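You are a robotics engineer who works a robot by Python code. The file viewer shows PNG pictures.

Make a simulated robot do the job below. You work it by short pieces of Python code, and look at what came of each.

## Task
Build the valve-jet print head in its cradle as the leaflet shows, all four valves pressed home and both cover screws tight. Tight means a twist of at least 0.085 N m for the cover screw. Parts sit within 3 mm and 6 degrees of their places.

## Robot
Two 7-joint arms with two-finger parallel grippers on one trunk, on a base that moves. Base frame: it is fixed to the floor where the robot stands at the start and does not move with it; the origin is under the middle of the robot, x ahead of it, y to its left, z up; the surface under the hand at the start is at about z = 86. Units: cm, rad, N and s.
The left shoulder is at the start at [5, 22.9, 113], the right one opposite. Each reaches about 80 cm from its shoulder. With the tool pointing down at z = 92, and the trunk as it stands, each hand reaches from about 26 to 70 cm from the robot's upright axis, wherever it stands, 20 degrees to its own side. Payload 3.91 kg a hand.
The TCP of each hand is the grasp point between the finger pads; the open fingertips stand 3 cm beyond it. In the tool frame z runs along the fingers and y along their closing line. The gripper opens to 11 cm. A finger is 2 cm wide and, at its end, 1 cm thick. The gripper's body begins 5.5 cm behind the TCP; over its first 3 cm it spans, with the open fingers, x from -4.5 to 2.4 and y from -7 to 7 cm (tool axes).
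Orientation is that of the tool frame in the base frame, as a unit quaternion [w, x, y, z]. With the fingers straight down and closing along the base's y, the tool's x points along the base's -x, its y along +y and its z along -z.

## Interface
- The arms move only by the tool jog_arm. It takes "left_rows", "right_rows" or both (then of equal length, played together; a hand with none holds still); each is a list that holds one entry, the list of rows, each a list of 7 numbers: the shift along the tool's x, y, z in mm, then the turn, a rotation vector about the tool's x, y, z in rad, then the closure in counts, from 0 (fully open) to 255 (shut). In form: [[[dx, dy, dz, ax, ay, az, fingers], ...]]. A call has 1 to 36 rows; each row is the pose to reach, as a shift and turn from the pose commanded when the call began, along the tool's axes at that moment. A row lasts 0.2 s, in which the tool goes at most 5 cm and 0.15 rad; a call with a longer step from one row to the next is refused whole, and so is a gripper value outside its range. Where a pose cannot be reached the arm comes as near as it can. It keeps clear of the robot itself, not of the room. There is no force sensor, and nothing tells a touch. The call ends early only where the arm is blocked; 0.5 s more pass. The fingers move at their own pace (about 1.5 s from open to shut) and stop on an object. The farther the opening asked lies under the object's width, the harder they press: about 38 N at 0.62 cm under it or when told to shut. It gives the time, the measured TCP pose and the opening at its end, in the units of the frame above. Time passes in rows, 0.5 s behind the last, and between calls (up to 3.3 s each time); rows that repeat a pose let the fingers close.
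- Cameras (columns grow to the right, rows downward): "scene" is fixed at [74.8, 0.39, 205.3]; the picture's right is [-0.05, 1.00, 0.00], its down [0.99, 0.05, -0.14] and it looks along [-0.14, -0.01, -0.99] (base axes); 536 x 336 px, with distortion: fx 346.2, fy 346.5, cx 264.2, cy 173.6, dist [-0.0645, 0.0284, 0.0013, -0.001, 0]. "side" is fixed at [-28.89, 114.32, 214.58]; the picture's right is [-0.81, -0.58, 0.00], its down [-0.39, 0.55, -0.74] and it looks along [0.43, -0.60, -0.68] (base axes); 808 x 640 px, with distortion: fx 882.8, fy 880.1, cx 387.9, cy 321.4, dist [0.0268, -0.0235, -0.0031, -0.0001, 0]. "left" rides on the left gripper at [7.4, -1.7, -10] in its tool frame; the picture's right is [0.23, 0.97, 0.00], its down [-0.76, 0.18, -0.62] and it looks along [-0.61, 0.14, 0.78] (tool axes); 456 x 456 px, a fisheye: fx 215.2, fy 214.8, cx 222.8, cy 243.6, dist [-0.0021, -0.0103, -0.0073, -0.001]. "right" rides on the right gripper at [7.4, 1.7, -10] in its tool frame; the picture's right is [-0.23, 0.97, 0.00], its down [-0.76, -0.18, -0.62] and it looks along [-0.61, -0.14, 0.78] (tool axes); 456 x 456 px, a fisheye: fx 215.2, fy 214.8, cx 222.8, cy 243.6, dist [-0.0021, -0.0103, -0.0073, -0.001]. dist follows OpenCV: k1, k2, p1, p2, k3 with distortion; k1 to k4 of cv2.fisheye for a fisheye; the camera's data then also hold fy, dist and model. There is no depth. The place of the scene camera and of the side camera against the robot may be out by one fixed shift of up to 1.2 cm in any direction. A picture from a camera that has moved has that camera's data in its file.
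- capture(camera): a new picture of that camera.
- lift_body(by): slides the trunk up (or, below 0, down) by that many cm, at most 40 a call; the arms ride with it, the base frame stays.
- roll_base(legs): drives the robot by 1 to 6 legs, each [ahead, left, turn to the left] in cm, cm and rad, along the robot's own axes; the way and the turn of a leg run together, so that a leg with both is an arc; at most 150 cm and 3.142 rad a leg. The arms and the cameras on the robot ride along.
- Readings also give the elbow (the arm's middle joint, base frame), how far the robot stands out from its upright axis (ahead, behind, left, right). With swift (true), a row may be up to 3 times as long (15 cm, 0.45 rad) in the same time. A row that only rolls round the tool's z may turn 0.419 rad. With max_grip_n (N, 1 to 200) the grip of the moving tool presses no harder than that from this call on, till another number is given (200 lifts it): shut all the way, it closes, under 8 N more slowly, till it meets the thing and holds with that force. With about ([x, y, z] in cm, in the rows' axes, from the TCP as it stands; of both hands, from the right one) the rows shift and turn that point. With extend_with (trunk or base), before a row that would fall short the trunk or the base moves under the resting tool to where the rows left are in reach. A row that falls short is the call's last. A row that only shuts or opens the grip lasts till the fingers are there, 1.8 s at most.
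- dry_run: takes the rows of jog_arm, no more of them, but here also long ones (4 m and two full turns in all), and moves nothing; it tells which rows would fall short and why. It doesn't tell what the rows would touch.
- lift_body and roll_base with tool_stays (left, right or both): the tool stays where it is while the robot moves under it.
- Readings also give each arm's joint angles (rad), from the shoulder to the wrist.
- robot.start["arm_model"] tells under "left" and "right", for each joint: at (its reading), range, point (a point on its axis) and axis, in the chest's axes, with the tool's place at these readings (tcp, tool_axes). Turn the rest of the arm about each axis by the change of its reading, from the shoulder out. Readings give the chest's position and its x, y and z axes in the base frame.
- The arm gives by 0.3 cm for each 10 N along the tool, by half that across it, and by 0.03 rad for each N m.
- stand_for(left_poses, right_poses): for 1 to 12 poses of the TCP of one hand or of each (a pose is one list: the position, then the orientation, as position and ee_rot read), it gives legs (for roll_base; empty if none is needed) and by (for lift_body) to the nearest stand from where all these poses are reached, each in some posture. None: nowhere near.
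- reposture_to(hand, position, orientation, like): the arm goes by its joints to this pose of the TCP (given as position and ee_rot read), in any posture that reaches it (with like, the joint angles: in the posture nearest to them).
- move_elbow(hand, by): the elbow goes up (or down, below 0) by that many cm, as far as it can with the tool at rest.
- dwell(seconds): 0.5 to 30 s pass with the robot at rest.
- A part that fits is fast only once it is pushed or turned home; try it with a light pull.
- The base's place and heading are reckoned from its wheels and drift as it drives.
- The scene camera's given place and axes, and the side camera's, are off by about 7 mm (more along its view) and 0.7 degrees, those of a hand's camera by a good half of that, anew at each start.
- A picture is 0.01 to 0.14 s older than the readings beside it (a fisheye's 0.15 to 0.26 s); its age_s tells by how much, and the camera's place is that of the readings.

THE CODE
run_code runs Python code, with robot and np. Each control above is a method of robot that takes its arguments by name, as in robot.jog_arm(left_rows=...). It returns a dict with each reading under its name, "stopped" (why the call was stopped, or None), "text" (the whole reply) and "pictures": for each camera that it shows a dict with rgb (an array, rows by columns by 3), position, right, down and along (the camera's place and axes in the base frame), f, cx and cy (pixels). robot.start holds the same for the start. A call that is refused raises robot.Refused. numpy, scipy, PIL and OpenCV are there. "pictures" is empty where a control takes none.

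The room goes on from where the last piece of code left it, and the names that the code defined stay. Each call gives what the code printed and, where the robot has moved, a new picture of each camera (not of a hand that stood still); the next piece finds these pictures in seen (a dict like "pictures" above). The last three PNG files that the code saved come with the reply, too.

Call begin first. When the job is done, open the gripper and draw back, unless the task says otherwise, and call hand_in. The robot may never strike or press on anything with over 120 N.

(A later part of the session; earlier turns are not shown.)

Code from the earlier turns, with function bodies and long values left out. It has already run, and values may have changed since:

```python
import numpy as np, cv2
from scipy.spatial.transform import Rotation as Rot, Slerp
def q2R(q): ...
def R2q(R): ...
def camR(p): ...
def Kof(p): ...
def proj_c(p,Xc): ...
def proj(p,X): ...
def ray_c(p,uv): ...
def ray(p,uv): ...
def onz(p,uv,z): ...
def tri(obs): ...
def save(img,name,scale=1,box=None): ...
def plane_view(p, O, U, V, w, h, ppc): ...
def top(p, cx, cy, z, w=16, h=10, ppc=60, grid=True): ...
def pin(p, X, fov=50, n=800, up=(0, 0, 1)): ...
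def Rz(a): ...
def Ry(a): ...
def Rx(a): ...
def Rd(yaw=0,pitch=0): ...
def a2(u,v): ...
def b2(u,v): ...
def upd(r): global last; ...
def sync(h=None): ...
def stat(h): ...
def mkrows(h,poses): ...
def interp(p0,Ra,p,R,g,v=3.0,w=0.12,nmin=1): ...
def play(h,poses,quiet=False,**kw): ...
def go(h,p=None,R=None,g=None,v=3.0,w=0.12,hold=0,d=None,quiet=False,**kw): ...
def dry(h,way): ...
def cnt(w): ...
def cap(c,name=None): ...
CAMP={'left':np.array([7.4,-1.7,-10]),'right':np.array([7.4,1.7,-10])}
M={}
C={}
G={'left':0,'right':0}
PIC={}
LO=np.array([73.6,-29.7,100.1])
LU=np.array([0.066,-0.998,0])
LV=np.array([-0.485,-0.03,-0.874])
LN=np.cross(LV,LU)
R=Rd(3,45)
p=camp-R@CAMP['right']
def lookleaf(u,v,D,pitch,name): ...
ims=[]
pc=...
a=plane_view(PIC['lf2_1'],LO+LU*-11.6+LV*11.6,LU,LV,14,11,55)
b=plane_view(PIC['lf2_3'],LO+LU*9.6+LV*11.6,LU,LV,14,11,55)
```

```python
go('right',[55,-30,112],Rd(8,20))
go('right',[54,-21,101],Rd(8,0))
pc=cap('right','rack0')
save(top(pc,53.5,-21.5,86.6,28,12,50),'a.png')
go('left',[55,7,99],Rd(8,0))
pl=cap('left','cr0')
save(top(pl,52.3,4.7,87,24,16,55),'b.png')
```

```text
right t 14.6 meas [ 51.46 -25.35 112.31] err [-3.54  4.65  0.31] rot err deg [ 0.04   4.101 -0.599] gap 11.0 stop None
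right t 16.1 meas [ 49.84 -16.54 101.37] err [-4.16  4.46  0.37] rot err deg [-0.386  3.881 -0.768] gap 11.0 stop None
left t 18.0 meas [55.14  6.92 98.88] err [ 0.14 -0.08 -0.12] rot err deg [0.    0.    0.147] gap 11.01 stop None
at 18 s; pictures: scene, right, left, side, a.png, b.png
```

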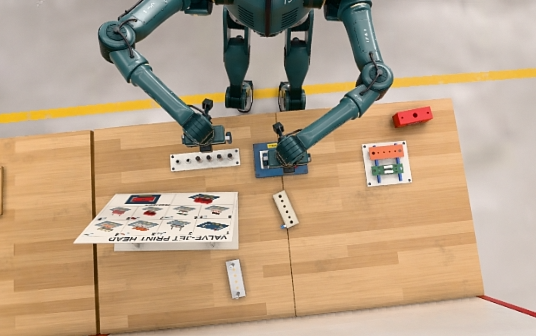

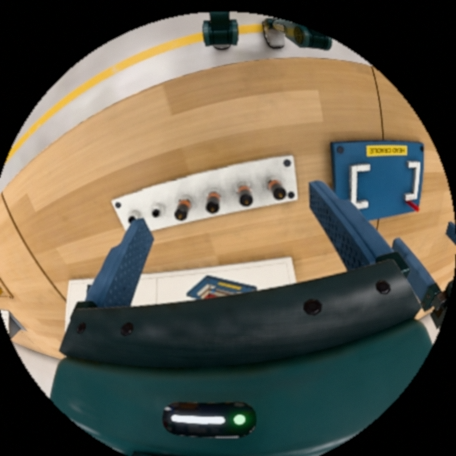

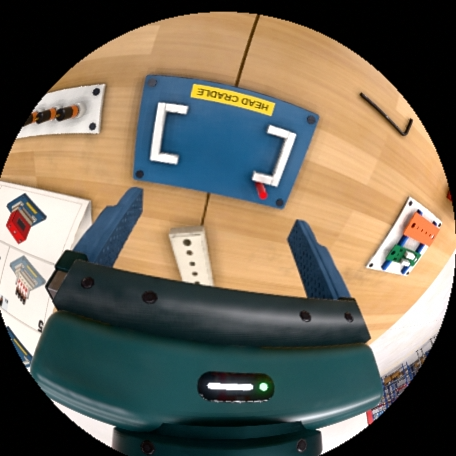

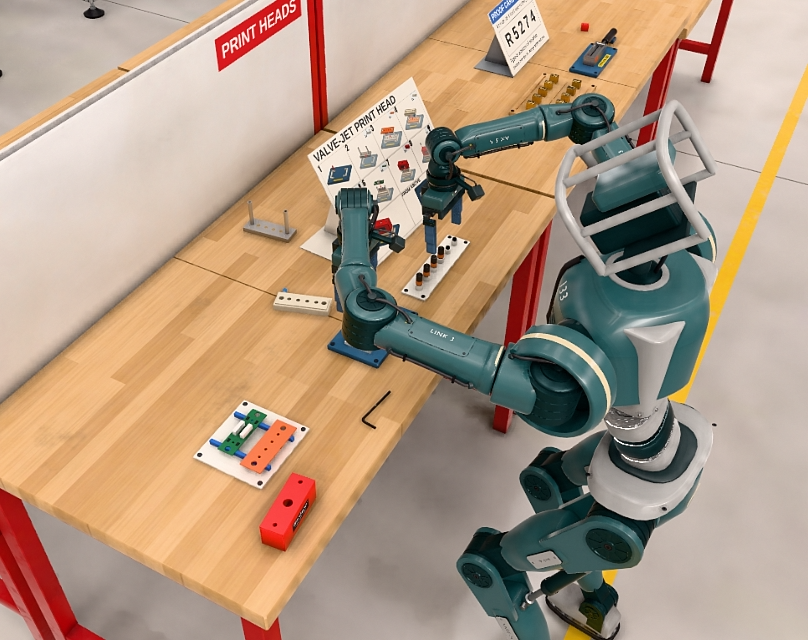

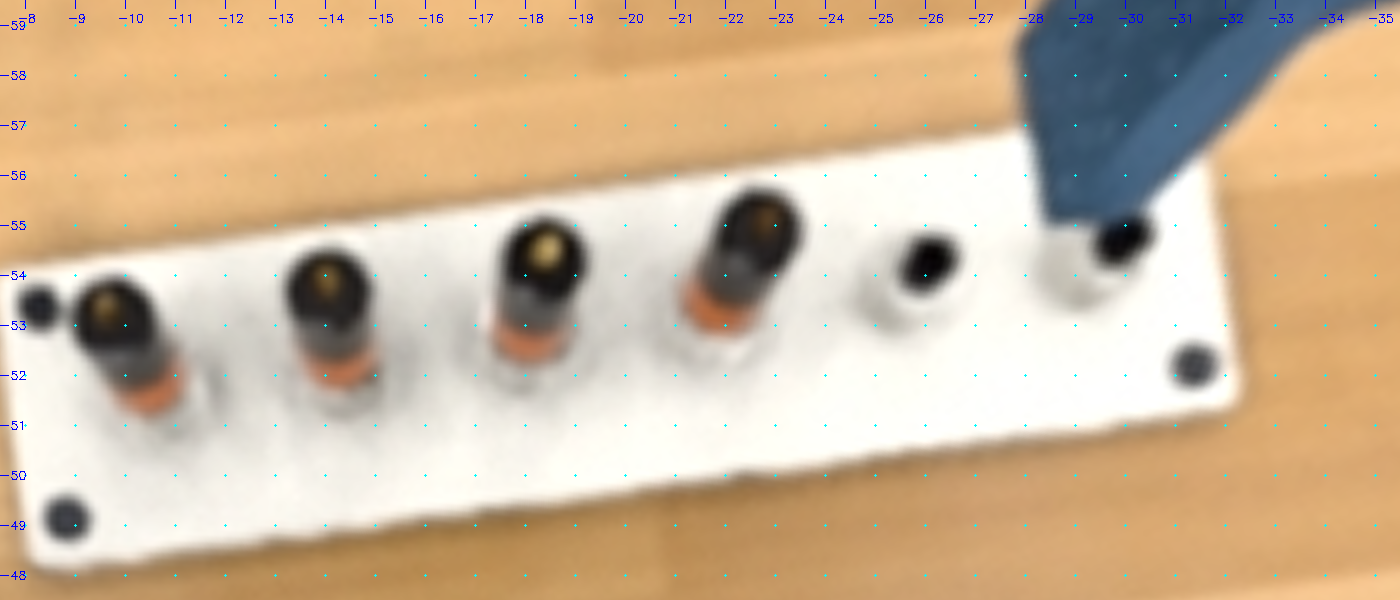

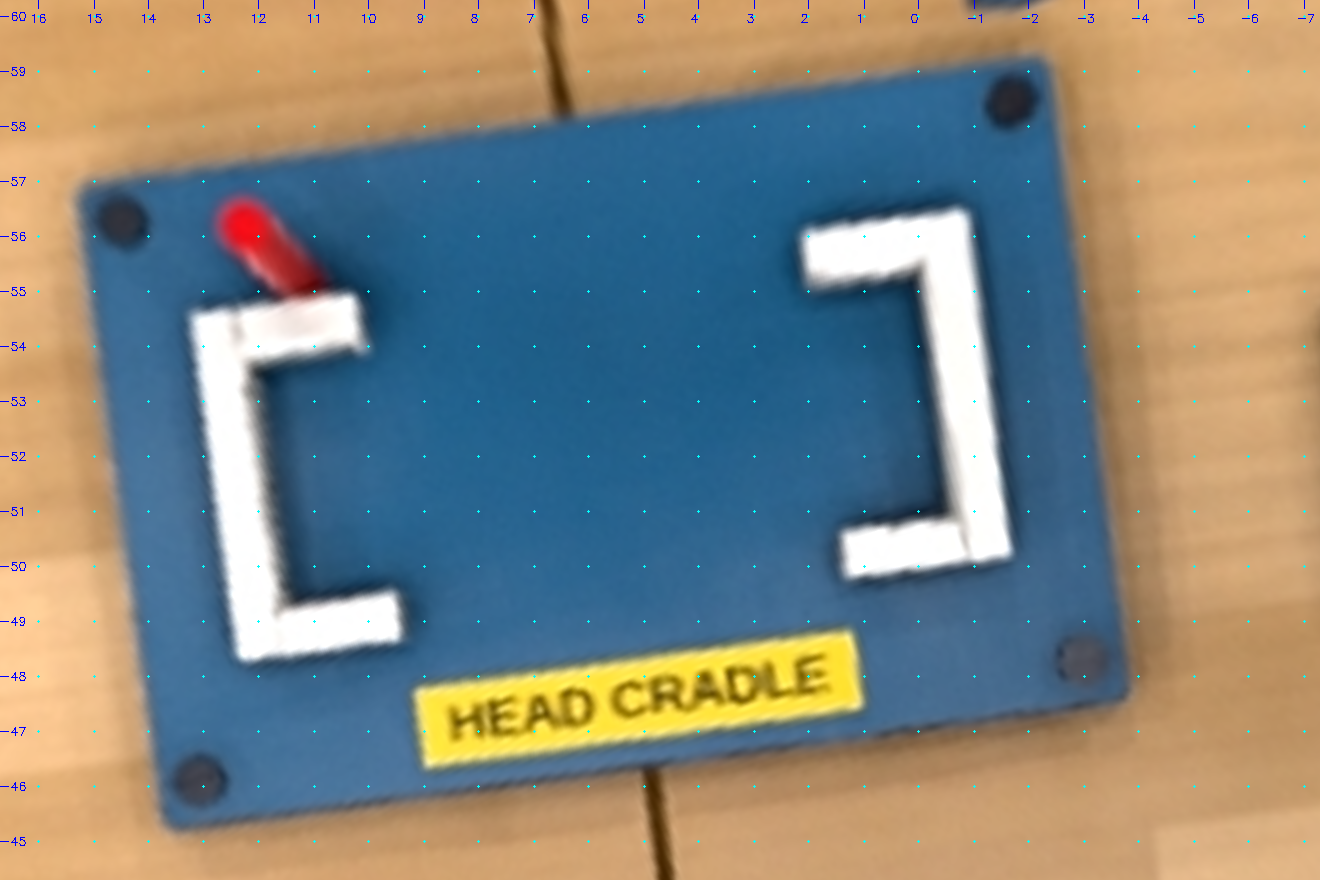

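```python
for k,p in PIC.items():
    print(k,p['tp'],p['tp']-p['cp'],np.degrees(Rot.from_matrix(p['tR']@p['cR'].T).as_rotvec()),p['age_s'])
print(last['text'])
print(last.keys())
```

```text
leaf0 [ 62.46 -32.41 111.38] [ 0.035 -0.099 -0.004] [ 0.004  0.078 -0.021] 0.224
lf1_0 [ 70.04 -42.12 113.37] [-3.755  4.213 -0.825] [-0.01   3.743 -0.46 ] 0.207
lf1_1 [ 69.69 -31.45 113.29] [-3.406  4.304 -0.905] [-0.154  3.738 -0.671] 0.205
lf1_2 [ 68.91 -20.89 113.15] [-3.479  4.185 -1.045] [-0.054  3.741 -0.616] 0.21
lf1_3 [ 68.58 -10.31 113.33] [-3.116  4.286 -0.865] [-0.147  3.841 -0.926] 0.207
lf2_0 [ 64.28 -10.42 105.81] [-3.73   4.403 -0.713] [ 0.051  3.59  -0.559] 0.223
lf2_1 [ 65.   -21.09 105.89] [-3.703  4.212 -0.633] [-0.063  3.688 -0.357] 0.204
lf2_2 [ 65.68 -31.89 106.09] [-3.729  4.09  -0.433] [-0.052  3.689 -0.613] 0.235
lf2_3 [ 66.23 -42.41 106.03] [-3.879  4.149 -0.493] [-0.013  3.845 -0.459] 0.216
rack0 [ 49.84 -16.54 101.37] [-4.16  4.46  0.37] [-0.386  3.881 -0.768] 0.227
cr0 [55.14  6.92 98.88] [ 0.14 -0.08 -0.12] [0.    0.    0.147] 0.181
t: 18.0
left_position: [55.14, 6.92, 98.88]
left_ee_rot: [0.0, -0.071, 0.997, 0.0]
left_finger_gap: 11.01
left_joint angles: [1.679, 0.274, -1.593, 1.183, -1.477, 1.618, -2.089]
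left_elbow: [35.24, 29.51, 116.55]
right_position: [49.81, -16.54, 101.4]
right_ee_rot: [-0.034, -0.064, 0.997, -0.001]
right_finger_gap: 11.0
right_joint angles: [1.984, 0.562, -1.953, 1.513, -1.164, 1.496, -2.412]
right_elbow: [29.96, -37.65, 123.38]
left joints allow a turn about the tool's z of: [0.873, -5.061]
trunk travel left (down, up): [-35.0, 15.3]
robot x, y, heading: [0.45, 0.1, 0.002]
stands out: [59.9, 29.5, 35.7, 45.0]
chest position: [0.07, -0.06, 113.08]
chest axes: [[1.0, 0.0001, 0.0001], [-0.0001, 1.0, -0.0001], [-0.0001, 0.0001, 1.0]]
dict_keys(['stopped', 'text', 't', 'left_position', 'left_ee_rot', 'left_finger_gap', 'left_joint angles', 'left_elbow', 'right_position', 'right_ee_rot', 'right_finger_gap', 'right_joint angles', 'right_elbow', "left joints allow a turn about the tool's z of", 'trunk travel left (down, up)', 'robot x, y, heading', 'stands out', 'chest position', 'chest axes', 'pictures'])
at 18 s; pictures: none, as the robot has not moved
```

```python
STD=set(robot.start.keys())
def play(h,poses,quiet=False,tol=0.7,**kw):
    while poses:
        ch=poses[:36]; poses=poses[36:]
        r=upd(robot.jog_arm(**{h+'_rows':[mkrows(h,ch)]},**kw))
        G[h]=ch[-1][2]
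        C[h]=(ch[-1][0].copy(),ch[-1][1].copy())
        for ln in r['text'].split('\n'):
            k=ln.split(':')[0]
            if k not in STD and 'joints allow' not in k: print('  >>',ln)
        e=np.linalg.norm(M[h][0]-C[h][0]); er=np.degrees(Rot.from_matrix(M[h][1]@C[h][1].T).magnitude())
        if r['stopped'] or e>tol or er>3:
            stat(h); print('STOPPED/SHORT',r['text']); sync(h); raise RuntimeError('stopped')
    if not quiet: stat(h)
    return r
sync('right')
go('right',[46,-24,108],Rd(8,0))
def view(h,X,yaw,pitch,D,name,off=15,roll=0):
    # camera D from X; X is seen 'off' degrees from the tool's z toward the optical axis
    R=Rd(yaw,pitch)@Rx(roll); sg=1 if h=='left' else -1
    dv=np.array([-np.sin(np.radians(off)),0.05*sg,np.cos(np.radians(off))]); dv/=np.linalg.norm(dv)
    p=np.array(X)-D*(R@dv)-R@CAMP[h]
    go(h,p,R,quiet=True); pc=cap(h,name); print(name,pc['tp'],pc['tp']-pc['cp'],np.degrees(Rot.from_matrix(pc['tR']@pc['cR'].T).as_rotvec()))
    return pc
CR=np.array([52.3,5.8,87.])
for i,(yaw,pitch,D,off) in enumerate([(8,0,24,20),(-30,0,22,20),(-70,0,22,20),(-82,-10,24,25),(-40,20,22,10),(8,25,22,10),(40,10,22,15),(30,-10,24,22)]):
    view('left',CR,yaw,pitch,D,'cl%d'%i,off)
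ims=[top(PIC['cl%d'%i],52.3,5.8,87,22,16,22,False) for i in range(8)]
save(np.vstack([np.hstack(ims[:3]),np.hstack(ims[3:6]),np.hstack(ims[6:]+[ims[0]*0])]),'a.png')
```

```text
right t 19.3 meas [ 45.98 -24.07 107.79] err [-0.02 -0.07 -0.21] rot err deg [ 0.351 -0.09   0.261] gap 11.0 stop None
cl0 [51.52  6.23 99.34] [ 0.08   0.044 -0.184] [ 0.016 -0.229  0.139]
cl1 [52.54  6.42 97.54] [ 0.039  0.042 -0.107] [-0.251 -0.051  0.093]
  >> left hand out of reach, approached as far as the arm can: row 4 (row 4: joint 7 at its end (1 is at the shoulder); short by 0.1 cm and 0.105 rad)
left t 23.1 meas [52.84  6.27 97.65] err [0.014 0.156 0.003] rot err deg [-0.255  0.038 19.689] gap 11.01 stop None
STOPPED/SHORT t: 23.1
left_position: [52.84, 6.27, 97.65]
left_ee_rot: [0.001, 0.425, 0.905, -0.002]
left_finger_gap: 11.01
left_joint angles: [1.593, 0.312, -1.484, 1.318, -1.571, 1.663, -3.011]
left_elbow: [35.14, 30.56, 113.65]
left hand out of reach, approached as far as the arm can: row 4 (row 4: joint 7 at its end (1 is at the shoulder); short by 0.1 cm and 0.105 rad)
right_position: [45.96, -24.02, 107.78]
right_ee_rot: [0.001, -0.07, 0.998, 0.002]
right_finger_gap: 11.0
right_joint angles: [2.178, 0.82, -1.951, 1.698, -1.161, 1.599, -2.478]
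right_elbow: [23.77, -44.4, 125.18]
left joints allow a turn about the tool's z of: [0.0, -5.934]
trunk travel left (down, up): [-35.0, 15.3]
robot x, y, heading: [0.45, 0.1, 0.002]
stands out: [58.8, 29.5, 36.9, 51.4]
chest position: [-0.0, -0.02, 113.02]
chest axes: [[1.0, 0.0, 0.0001], [0.0, 1.0, -0.0001], [-0.0001, 0.0001, 1.0]]
Traceback (most recent call last):
  File "code9", line 28, in <module>
    view('left',CR,yaw,pitch,D,'cl%d'%i,off)
    ~~~~^^^^^^^^^^^^^^^^^^^^^^^^^^^^^^^^^^^^
  File "code9", line 24, in view
    go(h,p,R,quiet=True); pc=cap(h,name); print(name,pc['tp'],pc['tp']-pc['cp'],np.degrees(Rot.from_matrix(pc['tR']@pc['cR'].T).as_rotvec()))
    ~~^^^^^^^^^^^^^^^^^^
  File "code9", line 14, in play
    stat(h); print('STOPPED/SHORT',r['text']); sync(h); raise RuntimeError('stopped')
                                                        ^^^^^^^^^^^^^^^^^^^^^^^^^^^^^
RuntimeError: stopped
at 23 s; pictures: scene, right, left, side
```

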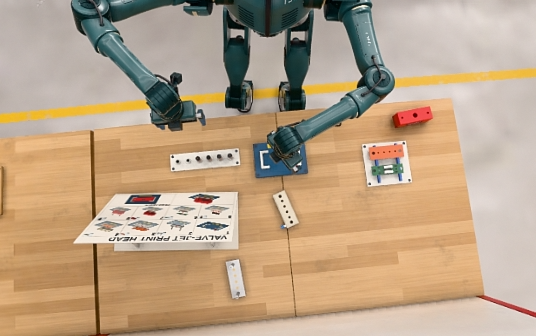

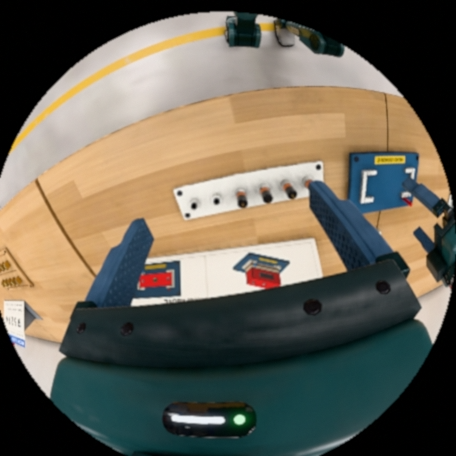

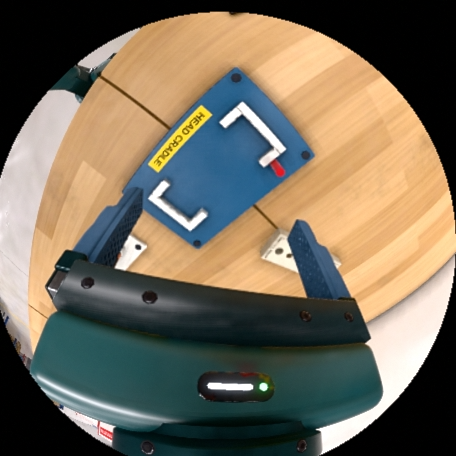

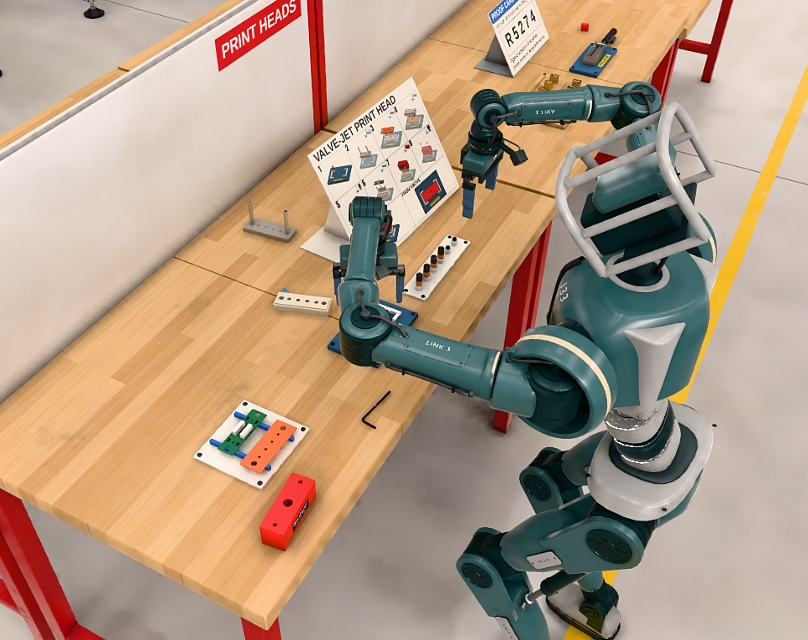

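```python
for i,(yaw,pitch,D,off) in enumerate([(-30,20,22,10),(8,25,22,10),(40,10,22,15),(70,-5,24,22),(98,0,22,20),(98,20,23,10),(140,0,22,20),(185,0,23,20),(188,18,23,10),(98,0,21,5)]):
    try: view('left',CR,yaw,pitch,D,'cl%d'%(i+2),off)
    except RuntimeError: pass
ks=[k for k in PIC if k.startswith('cl')]
ims=[top(PIC[k],52.3,5.8,87,22,16,16,False) for k in ks]
def mosaic(ims,n):
    ims=list(ims)
    while len(ims)%n: ims.append(ims[0]*0)
    return np.vstack([np.hstack(ims[i:i+n]) for i in range(0,len(ims),n)])
save(mosaic(ims,4),'a.png')
```

```text
cl2 [51.85  6.47 99.13] [-0.22  -0.157 -0.033] [ 0.077 -0.057  0.109]
cl3 [50.45  6.02 99.05] [-0.112 -0.143 -0.013] [0.166 0.004 0.258]
cl4 [51.62  6.02 98.33] [-0.093 -0.072 -0.021] [0.445 0.138 0.22 ]
cl5 [51.68  5.5  99.21] [ 0.025  0.006 -0.106] [ 0.208 -0.094  0.022]
cl6 [51.55  5.56 97.73] [-0.17  -0.042  0.083] [ 0.41  -0.053  0.275]
cl7 [ 51.78   4.58 100.06] [-0.129 -0.042  0.032] [0.244 0.235 0.112]
cl8 [51.92  5.38 97.66] [-0.082  0.115  0.013] [-0.    -0.    -0.133]
cl9 [52.78  5.19 98.53] [-0.023 -0.1   -0.056] [ 0.244 -0.333  0.044]
cl10 [ 52.93   5.28 100.  ] [-0.097 -0.065 -0.059] [ 0.096 -0.126 -0.122]
cl11 [50.83 11.03 97.98] [-0.05  -0.197  0.086] [0.237 0.098 0.027]
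at 40 s; pictures: scene, left, side, a.png
```

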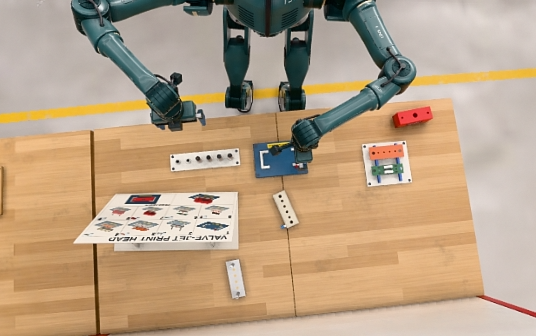

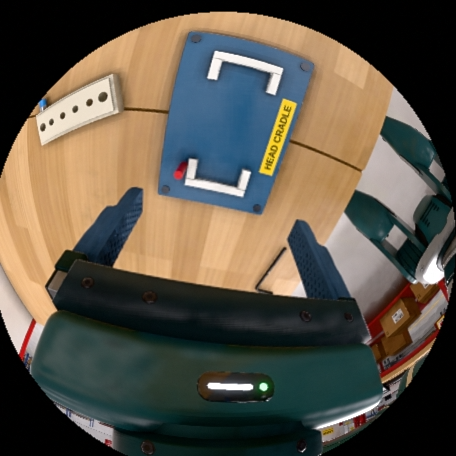

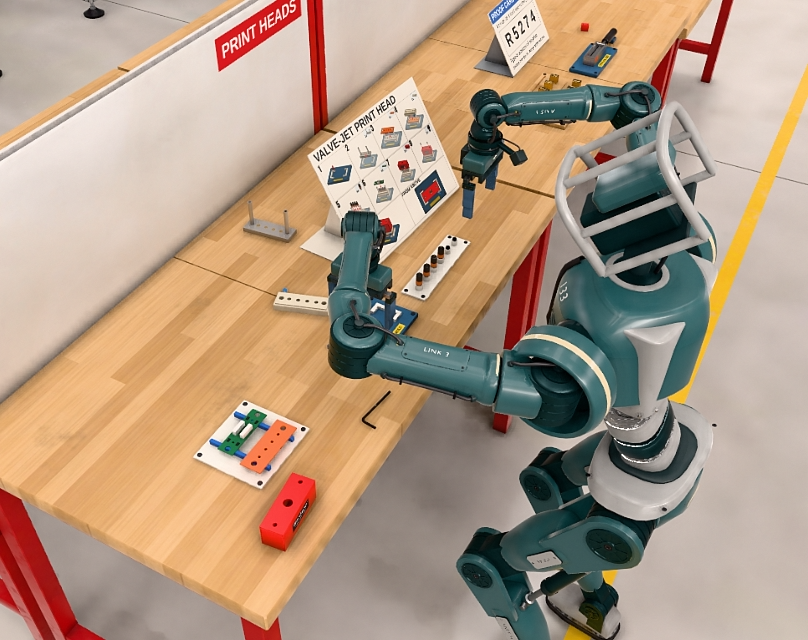

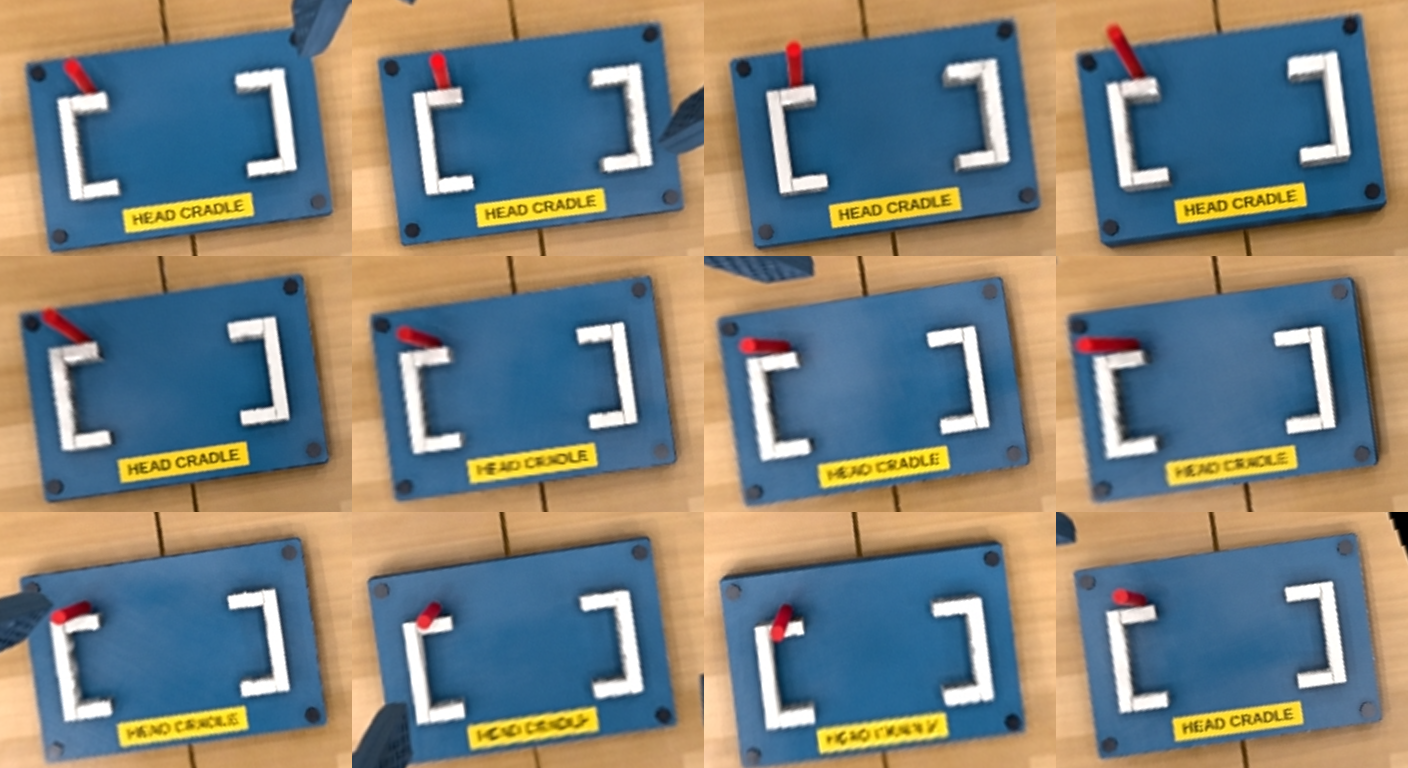

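```python
from scipy.optimize import least_squares
from scipy import ndimage as ndi
def findblob(p,X,feat,rad=0.45,ring=0.68,search=1.0,ppc=40):
    w=2*(search+ring)+0.4
    im=plane_view(p,X,[1,0,0],[0,1,0],w,w,ppc).astype(float); s=feat(im)
    n=int(ring*ppc); yy,xx=np.mgrid[-n:n+1,-n:n+1]; r=np.hypot(xx,yy)/ppc
    a=np.clip((rad-r)*ppc/2+.5,0,1); b=(1-a)*(r<ring); k=a/a.sum()-b/b.sum()
    f=cv2.filter2D(s,-1,k); H,W=f.shape
    yy,xx=np.mgrid[:H,:W]; m=np.hypot(xx-W/2,yy-H/2)<search*ppc
    i,j=np.unravel_index(np.argmax(np.where(m,f,-1e9)),f.shape)
    dj=(f[i,j-1]-f[i,j+1])/(2*(f[i,j-1]-2*f[i,j]+f[i,j+1])); di=(f[i-1,j]-f[i+1,j])/(2*(f[i-1,j]-2*f[i,j]+f[i+1,j]))
    Y=np.array(X,float)+[(j+np.clip(dj,-1,1)-W/2)/ppc,(i+np.clip(di,-1,1)-H/2)/ppc,0]
    return proj(p,Y)[0],f[i,j],Y
BOLT={'b0':[56.3,14.5,87],'b1':[58.4,-1.6,87],'b2':[48.3,-3.0,87],'b3':[46.1,13.1,87]}
fb=lambda im:-np.clip(im[...,2]-im[...,0],0,200)
def labelc(p):
    ppc=40;O=np.array([47.6,5.1,87.]);im=plane_view(p,O,[1,0,0],[0,1,0],6,12,ppc).astype(float)
    m=(im[...,1]-im[...,2]>60)&(im[...,0]-im[...,1]<45)&(im[...,0]-im[...,2]>110)
    lab,n=ndi.label(ndi.binary_closing(m,iterations=2)); k=1+np.argmax(ndi.sum(m,lab,range(1,n+1)))
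    pts=np.argwhere(lab==k)[:,::-1].astype(np.float32); (cx,cy),(a,b),an=cv2.minAreaRect(pts)
    return O+[(cx-im.shape[1]/2)/ppc,(cy-im.shape[0]/2)/ppc,0],a/ppc,b/ppc
OBS=[]
def collect(keys):
    out=[]
    for k in keys:
        p=PIC[k]; Y,a,b=labelc(p); sh=Y-[47.6,5.1,87]
        line=k+' %.2f %.2f '%(a,b)
        if 7.6<max(a,b)<8.6: out.append((k,'lab',proj(p,Y)[0]))
        for n,X in BOLT.items():
            uv,sc_,Yb=findblob(p,np.array(X)+sh,fb,search=0.45)
            line+=' %s %.0f %s'%(n,sc_,Yb[:2]); 
            if sc_>22: out.append((k,n,uv))
        print(line)
    return out
OBS=collect(['cr0']+ks)
ims=[]
for k in ['cr0']+ks:
    im=top(PIC[k],52.3,5.8,87,22,16,16,False).copy()
    for kk,n,uv in OBS:
        if kk==k:
            Y=onz(PIC[k],uv,87)[0]; cv2.circle(im,(int(round(176-(Y[1]-5.8)*16)),int(round(128-(Y[0]-52.3)*16))),2,(255,0,255),-1)
    ims.append(im)
save(mosaic(ims,4),'a.png')
```

```text
cr0 1.35 7.95  b0 37 [56.243 14.432] b1 44 [58.41  -1.647] b2 31 [48.314 -2.966] b3 39 [46.13  13.058]
cl0 1.37 8.00  b0 31 [55.673 14.376] b1 23 [57.829 -1.647] b2 36 [47.726 -3.068] b3 40 [45.556 13.064]
cl1 1.36 7.98  b0 43 [56.028 14.328] b1 34 [58.085 -1.749] b2 31 [47.996 -3.053] b3 55 [45.932 13.044]
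cl2 1.38 8.09  b0 39 [55.965 14.331] b1 26 [58.275 -1.897] b2 30 [48.104 -3.328] b3 43 [45.835 12.958]
cl3 1.39 8.11  b0 27 [56.296 14.696] b1 34 [58.608 -1.525] b2 46 [48.383 -2.93 ] b3 40 [46.12  13.377]
cl4 1.37 8.00  b0 19 [55.986 14.79 ] b1 43 [58.354 -1.338] b2 37 [48.204 -2.777] b3 30 [45.914 13.345]
cl5 1.36 7.94  b0 26 [55.947 14.876] b1 40 [58.183 -1.083] b2 33 [48.113 -2.5  ] b3 28 [45.903 13.457]
cl6 1.37 8.06  b0 27 [55.742 15.144] b1 39 [58.098 -1.037] b2 34 [47.97 -2.54] b3 25 [45.586 13.606]
cl7 1.34 8.00  b0 15 [55.96  15.284] b1 37 [58.086 -0.877] b2 35 [47.948 -2.281] b3 16 [45.793 13.825]
cl8 1.35 7.94  b0 21 [55.526 14.739] b1 44 [57.77  -1.238] b2 40 [47.676 -2.681] b3 18 [45.526 13.274]
cl9 1.38 8.01  b0 33 [55.375 14.97 ] b1 39 [57.763 -1.131] b2 33 [47.663 -2.569] b3 10 [45.396 13.432]
cl10 1.36 7.99  b0 34 [55.297 14.979] b1 47 [57.388 -1.132] b2 31 [47.269 -2.383] b3 23 [45.121 13.699]
cl11 1.36 7.99  b0 29 [55.919 14.849] b1 36 [58.097 -1.226] b2 23 [47.972 -2.633] b3 33 [45.795 13.462]
at 40 s; pictures: a.png
```

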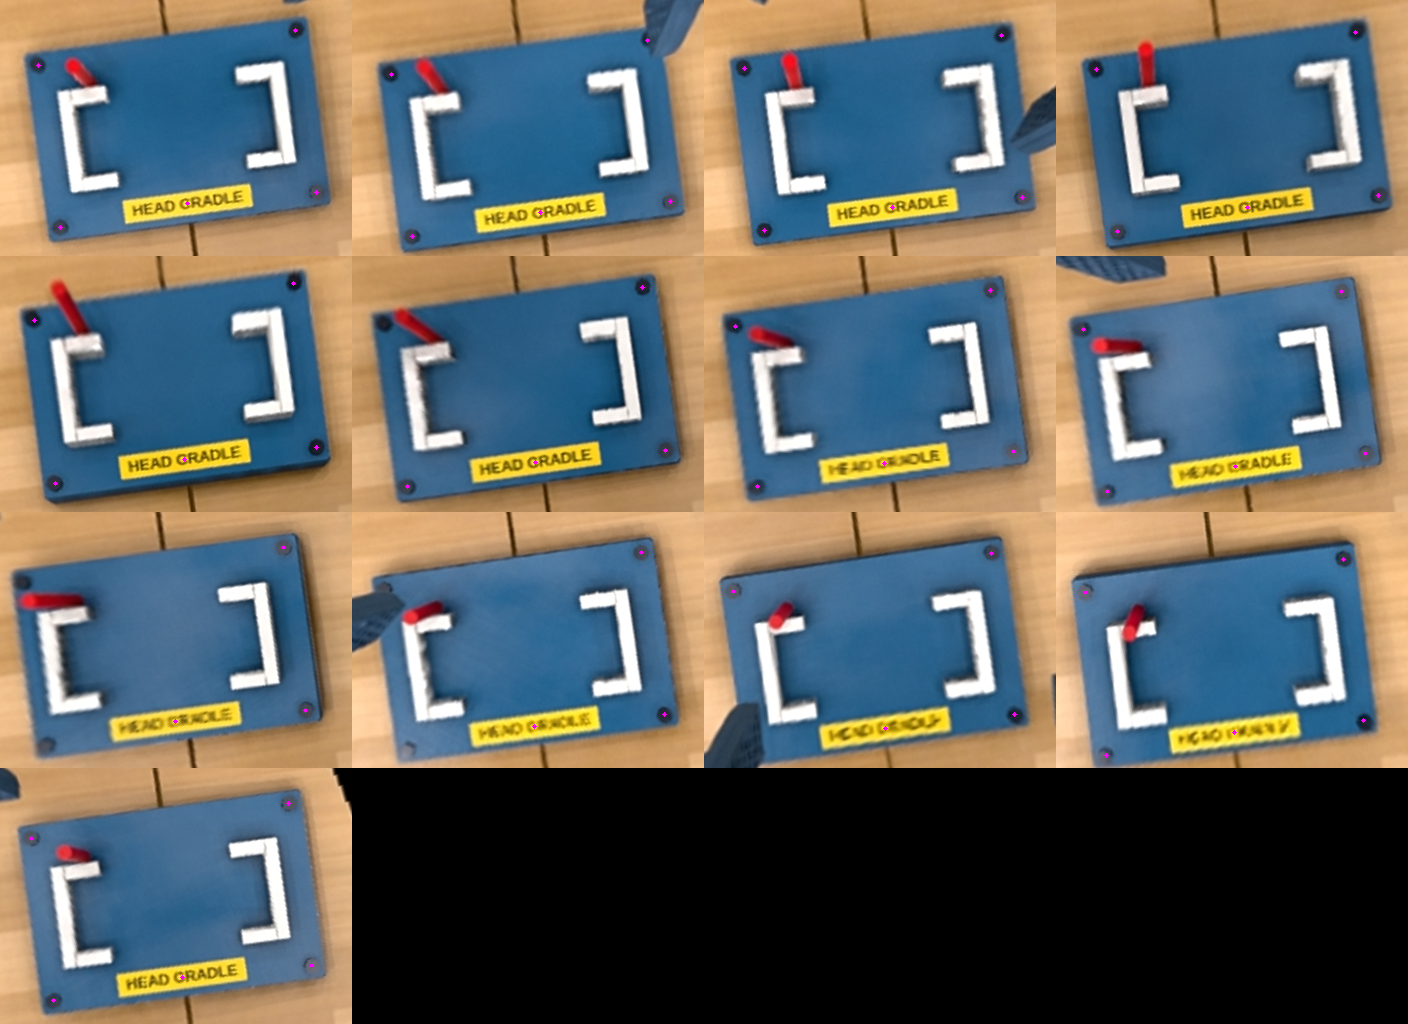

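```python
for k in ['cr0']+ks:
    p=PIC[k]; print(k,p['tR'].T@(p['position']-p['tp']),np.degrees(Rot.from_matrix(p['tR'].T@camR(p)).as_rotvec()))
CAL={'left':np.zeros(6),'right':np.zeros(6)}
def fix(p,cal=None,dv=None):
    q=dict(p); c=CAL[p['cam']] if cal is None else cal
    R=camR(p); pos=p['position']+R@c[:3]; R=R@Rot.from_rotvec(c[3:]).as_matrix()
    if dv is not None:
        Q=Rot.from_rotvec(dv[3:]).as_matrix(); pos=p['tp']+dv[:3]+Q@(pos-p['tp']); R=Q@R
    q['position']=pos; q['right'],q['down'],q['along']=R.T; return q
def bundle(OBS,X0,sp=0.05,sr=0.002,spx=0.3):
    names=sorted(set(o[1] for o in OBS)); views=sorted(set(o[0] for o in OBS))
    def un(x):
        return {'left':x[:6],'right':x[6:12]},dict(zip(names,x[12:12+3*len(names)].reshape(-1,3))),dict(zip(views,x[12+3*len(names):].reshape(-1,6)))
    def res(x):
        cal,X,dv=un(x); r=[]
        for v in views:
            q=fix(PIC[v],cal[PIC[v]['cam']],dv[v]); oo=[o for o in OBS if o[0]==v]
            r.append(((proj(q,[X[o[1]] for o in oo])-np.array([o[2] for o in oo]))/spx).ravel())
        for v in views: r.append(dv[v]/np.array([sp]*3+[sr]*3))
        r.append(x[:12]/np.array(([0.4]*3+[0.008]*3)*2))
        return np.concatenate(r)
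    x0=np.concatenate([CAL['left'],CAL['right'],np.array([X0[n] for n in names],float).ravel(),np.zeros(6*len(views))])
    s=least_squares(res,x0,x_scale='jac',loss='soft_l1',f_scale=2)
    cal,X,dv=un(s.x); cov=np.linalg.inv(s.jac.T@s.jac); sd=np.sqrt(np.diag(cov))
    print('px rms',spx*np.sqrt(np.mean(s.fun[:2*len(OBS)]**2)))
    for i,h in enumerate(cal): print(h,cal[h][:3],np.degrees(cal[h][3:]),'sd',sd[6*i:6*i+3],np.degrees(sd[6*i+3:6*i+6]))
    for i,n in enumerate(names): print(n,X[n],sd[12+3*i:15+3*i])
    for v in views: print(v,dv[v][:3],np.degrees(dv[v][3:]))
    return cal,X,dv
X0=dict(BOLT,lab=[47.6,5.1,87])
cal,XF,dv=bundle(OBS,X0)
```

```text
cr0 [  7.35   -1.665 -10.02 ] [-32.614 -25.799  73.9  ]
cl0 [ 7.377 -1.781 -9.969] [-32.492 -25.788  73.764]
cl1 [  7.292  -1.684 -10.016] [-32.598 -25.842  73.748]
cl2 [  7.363  -1.563 -10.07 ] [-32.48  -25.81   73.694]
cl3 [  7.368  -1.576 -10.109] [-32.454 -25.839  73.931]
cl4 [ 7.427 -1.681 -9.963] [-32.55  -25.814  73.718]
cl5 [ 7.337 -1.563 -9.903] [-32.57  -25.95   73.684]
cl6 [  7.434  -1.586 -10.029] [-32.589 -25.795  73.801]
cl7 [ 7.321 -1.647 -9.96 ] [-32.458 -25.63   73.64 ]
cl8 [  7.308  -1.478 -10.01 ] [-32.528 -25.687  73.688]
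cl9 [  7.309  -1.727 -10.009] [-32.415 -25.969  73.773]
cl10 [ 7.35  -1.738 -9.962] [-32.446 -26.029  73.7  ]
cl11 [ 7.288 -1.561 -9.983] [-32.299 -25.843  73.635]
px rms 0.16213196742407462
left [ 0.175  0.    -0.178] [-0.143 -0.011  0.493] sd [0.068 0.1   0.165] [0.125 0.238 0.236]
right [-0.  0. -0.] [-0.  0. -0.] sd [0.4 0.4 0.4] [0.458 0.458 0.458]
b0 [55.69  14.468 87.632] [0.065 0.088 0.138]
b1 [57.736 -1.266 87.616] [0.071 0.082 0.136]
b2 [47.843 -2.574 87.613] [0.066 0.092 0.135]
b3 [45.777 13.202 87.611] [0.078 0.083 0.138]
lab [47.183  5.346 87.636] [0.053 0.037 0.135]
cl0 [0.317 0.093 0.007] [ 0.044 -0.138  0.112]
cl1 [-0.103  0.008  0.036] [-0.035  0.08   0.396]
cl10 [ 0.03  -0.117  0.026] [-0.04  -0.033  0.357]
cl11 [0.011 0.028 0.008] [ 0.038 -0.02   0.044]
cl2 [ 0.014 -0.014 -0.023] [ 0.044 -0.011 -0.074]
cl3 [ 0.004 -0.073 -0.049] [-0.047 -0.03  -0.022]
cl4 [ 0.025  0.036 -0.   ] [ 0.032 -0.03  -0.112]
cl5 [-0.017 -0.08   0.052] [-0.035  0.025 -0.033]
cl6 [ 0.035  0.022 -0.06 ] [-0.024 -0.019 -0.377]
cl7 [-0.014 -0.034  0.002] [-0.035  0.019  0.008]
cl8 [ 0.037  0.172 -0.006] [ 0.097 -0.038 -0.047]
cl9 [-0.058 -0.038 -0.019] [-0.08  0.06 -0.24]
cr0 [-0.239  0.035  0.02 ] [0.011 0.152 0.092]
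at 40 s; pictures: none, as the robot has not moved
```

```python
CAL['left']=cal['left']
def feats(p,sh=None):
    q=fix(p); out=[]
    Y,a,b=labelc(q); sh=Y-XF['lab']; sh[2]=0
    if 7.5<max(a,b)<8.7: out.append(('lab',proj(q,Y)[0]))
    sh=onz(q,proj(q,Y),XF['lab'][2])[0]-XF['lab']
    for n in BOLT:
        uv,sc_,Yb=findblob(q,XF[n]+sh,fb,search=0.45)
        if sc_>20: out.append((n,uv))
    return out
def vpose(p,ob=None,sp=0.3,sr=0.004):
    ob=feats(p) if ob is None else ob
    def res(x): return np.r_[((proj(fix(p,None,x),[XF[n] for n,_ in ob])-np.array([u for _,u in ob]))/0.25).ravel(),x[:3]/sp,x[3:]/sr]
    s=least_squares(res,np.zeros(6)); return s.x,len(ob),np.sqrt(np.mean(s.fun[:-6]**2))*.25
base=np.array([51.5,7.5,98.]);R=Rd(98,0)
go('left',base,R,quiet=True)
def rep(tag):
    p=cap('left'); x,n,e=vpose(p)
    tpc=p['position']-p['cR']@np.array([7.35,-1.65,-10])
    print(tag,'read-cmd',p['tp']-p['cp'],'camread-cmd',tpc-p['cp'],'vis-camread',x[:3],np.degrees(x[3:]),n,'%.2f'%e)
rep('first');rep('again');upd(robot.dwell(seconds=1));rep('dwell')
for d in [(3,0,0),(-3,0,0),(0,3,0),(0,-3,0),(0,0,3),(0,0,-2)]:
    go('left',base+d,quiet=True); go('left',base,quiet=True); rep(str(d)); rep('   again')
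```

```text
first read-cmd [-0.02 -0.13  0.06] camread-cmd [ 0.183 -0.111 -0.02 ] vis-camread [-0.258 -0.143  0.05 ] [0.113 0.078 0.159] 5 0.07
again read-cmd [-0.02 -0.13  0.06] camread-cmd [ 0.183 -0.111 -0.02 ] vis-camread [-0.258 -0.143  0.049] [0.11  0.073 0.163] 5 0.07
dwell read-cmd [-0.03 -0.16  0.08] camread-cmd [ 0.153 -0.131  0.01 ] vis-camread [-0.239 -0.129  0.022] [0.09  0.047 0.221] 5 0.06
(3, 0, 0) read-cmd [-0.15  0.1  -0.01] camread-cmd [-0.157  0.039 -0.05 ] vis-camread [ 0.026 -0.077  0.035] [ 0.179 -0.027  0.158] 5 0.08
   again read-cmd [-0.15  0.1  -0.01] camread-cmd [-0.157  0.039 -0.05 ] vis-camread [ 0.028 -0.077  0.035] [ 0.189 -0.007  0.165] 5 0.08
(-3, 0, 0) read-cmd [-0.31  0.03 -0.05] camread-cmd [-0.207 -0.031  0.19 ] vis-camread [-0.122 -0.147 -0.155] [0.154 0.028 0.305] 5 0.08
   again read-cmd [-0.31  0.03 -0.05] camread-cmd [-0.207 -0.031  0.19 ] vis-camread [-0.121 -0.146 -0.152] [0.139 0.026 0.302] 5 0.08
(0, 3, 0) read-cmd [-0.17 -0.1   0.02] camread-cmd [-0.267 -0.121  0.04 ] vis-camread [ 0.051 -0.063  0.003] [0.195 0.007 0.26 ] 5 0.09
   again read-cmd [-0.17 -0.1   0.02] camread-cmd [-0.267 -0.121  0.04 ] vis-camread [ 0.047 -0.065  0.002] [ 0.203 -0.009  0.255] 5 0.09
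(0, -3, 0) read-cmd [-0.2  -0.08  0.05] camread-cmd [-0.177 -0.081  0.04 ] vis-camread [ 0.019 -0.185 -0.018] [ 0.158 -0.022  0.368] 5 0.08
   again read-cmd [-0.2  -0.08  0.05] camread-cmd [-0.177 -0.081  0.04 ] vis-camread [ 0.02  -0.185 -0.023] [ 0.157 -0.018  0.371] 5 0.08
(0, 0, 3) read-cmd [-0.23 -0.01  0.01] camread-cmd [-0.107 -0.091 -0.14 ] vis-camread [ 0.012 -0.162  0.277] [0.125 0.024 0.329] 5 0.07
   again read-cmd [-0.23 -0.01  0.01] camread-cmd [-0.107 -0.091 -0.14 ] vis-camread [ 0.012 -0.164  0.277] [0.132 0.026 0.333] 5 0.08
(0, 0, -2) read-cmd [-0.11 -0.06  0.01] camread-cmd [-0.017 -0.091 -0.09 ] vis-camread [-0.007 -0.036 -0.01 ] [ 0.188 -0.01   0.244] 5 0.08
   again read-cmd [-0.11 -0.06  0.01] camread-cmd [-0.017 -0.091 -0.09 ] vis-camread [-0.007 -0.033 -0.011] [ 0.172 -0.01   0.242] 5 0.07
at 49 s; pictures: scene, left, side
```

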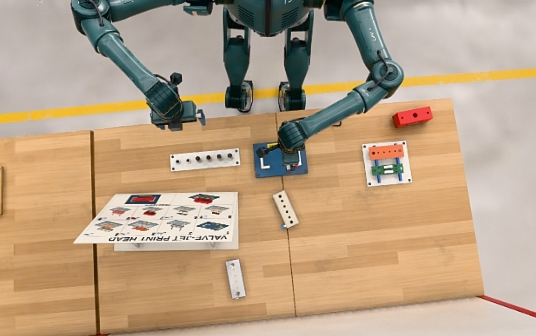

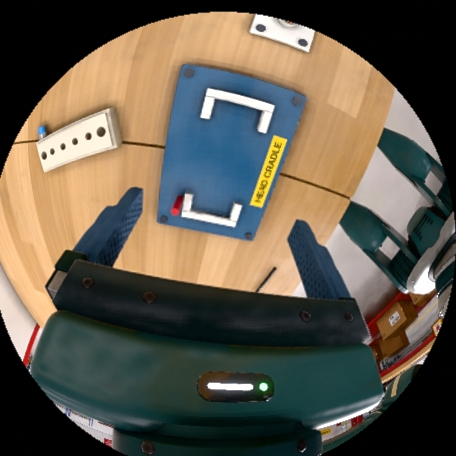

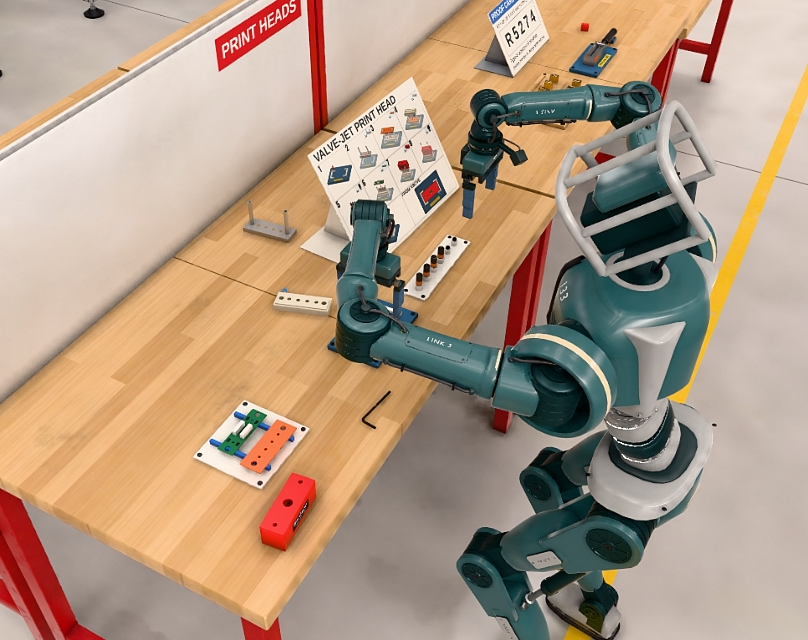

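```python
CRT={}
for h,k in (('left','cl'),('right','lf')):
    CRT[h]=Rot.from_matrix([p['tR'].T@camR(p) for n,p in PIC.items() if n.startswith(k)]).mean().as_matrix()
def fix(p,cal=None,dv=None):
    q=dict(p); h=p['cam']; c=CAL[h] if cal is None else cal
    tp,tR=p['tp'],p['tR']
    if dv is None: dv=p.get('dv')
    if dv is not None: tp=tp+dv[:3]; tR=Rot.from_rotvec(dv[3:]).as_matrix()@tR
    R=tR@CRT[h]@Rot.from_rotvec(c[3:]).as_matrix()
    q['position']=tp+tR@(CAMP[h]+c[:3]); q['right'],q['down'],q['along']=R.T; q['Tp']=tp; q['TR']=tR; return q
CAL['left']=np.zeros(6)
cal,XF,dv=bundle(OBS,X0,sp=0.06,sr=0.002,spx=0.2)
CAL['left']=cal['left']
go('left',[52,12,103],Rd(98,0),quiet=True)
ST=np.array([51.3,43,88.5])
for i,(yaw,pitch,D,off) in enumerate([(98,0,22,20),(98,25,21,10),(50,0,21,20),(8,0,21,20),(8,25,21,10),(160,0,21,20)]):
    try: view('left',ST,yaw,pitch,D,'st%d'%i,off)
    except RuntimeError: pass
save(mosaic([top(fix(PIC['st%d'%i]),52,43,88.5,18,18,26,False) for i in range(6)],3),'a.png')
```

```text
px rms 0.10259285364114108
left [ 0.086  0.229 -0.218] [-0.131 -0.12   0.514] sd [0.084 0.06  0.182] [0.093 0.223 0.217]
right [ 0. -0. -0.] [0. 0. 0.] sd [0.4 0.4 0.4] [0.458 0.458 0.458]
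b0 [55.745 14.464 87.69 ] [0.064 0.094 0.145]
b1 [57.781 -1.281 87.686] [0.073 0.085 0.144]
b2 [47.878 -2.571 87.688] [0.067 0.095 0.143]
b3 [45.831 13.2   87.684] [0.079 0.087 0.145]
lab [47.228  5.351 87.711] [0.056 0.035 0.143]
cl0 [ 0.332 -0.001 -0.036] [-0.051 -0.129  0.137]
cl1 [-0.025 -0.021  0.07 ] [-0.053  0.012  0.485]
cl10 [ 0.018 -0.012  0.025] [0.047 0.002 0.4  ]
cl11 [ 0.02   0.034 -0.017] [ 0.022 -0.046  0.127]
cl2 [0.075 0.052 0.011] [ 0.098 -0.042 -0.031]
cl3 [-0.003 -0.028  0.005] [ 0.043 -0.038 -0.126]
cl4 [ 0.03  -0.006 -0.046] [-0.014 -0.033 -0.135]
cl5 [-0.04  -0.046  0.017] [ 0.014  0.043 -0.032]
cl6 [ 0.004 -0.061 -0.05 ] [-0.113  0.036 -0.493]
cl7 [ 0.006 -0.053 -0.018] [-0.039 -0.022  0.098]
cl8 [-0.02   0.026  0.023] [ 0.024  0.01  -0.065]
cl9 [-0.076  0.052 -0.027] [-0.006  0.067 -0.42 ]
cr0 [-0.208  0.067  0.047] [0.018 0.161 0.027]
st0 [50.5  42.9  99.09] [-0.22   0.098 -0.057] [ 0.173 -0.15   0.027]
st1 [50.59 41.82 99.84] [-0.218 -0.003  0.095] [ 0.34  -0.386  0.218]
st2 [50.87 43.66 98.46] [-0.077  0.068  0.251] [ 0.201 -0.159  0.207]
st3 [51.42 43.58 98.43] [-0.014 -0.096  0.221] [ 0.213  0.245 -0.204]
st4 [50.04 43.46 99.87] [-0.083 -0.032  0.125] [ 0.615 -0.189 -0.118]
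st5 [50.72 42.34 98.17] [-0.144 -0.125 -0.039] [0.153 0.206 0.077]
at 64 s; pictures: scene, left, side, a.png
```

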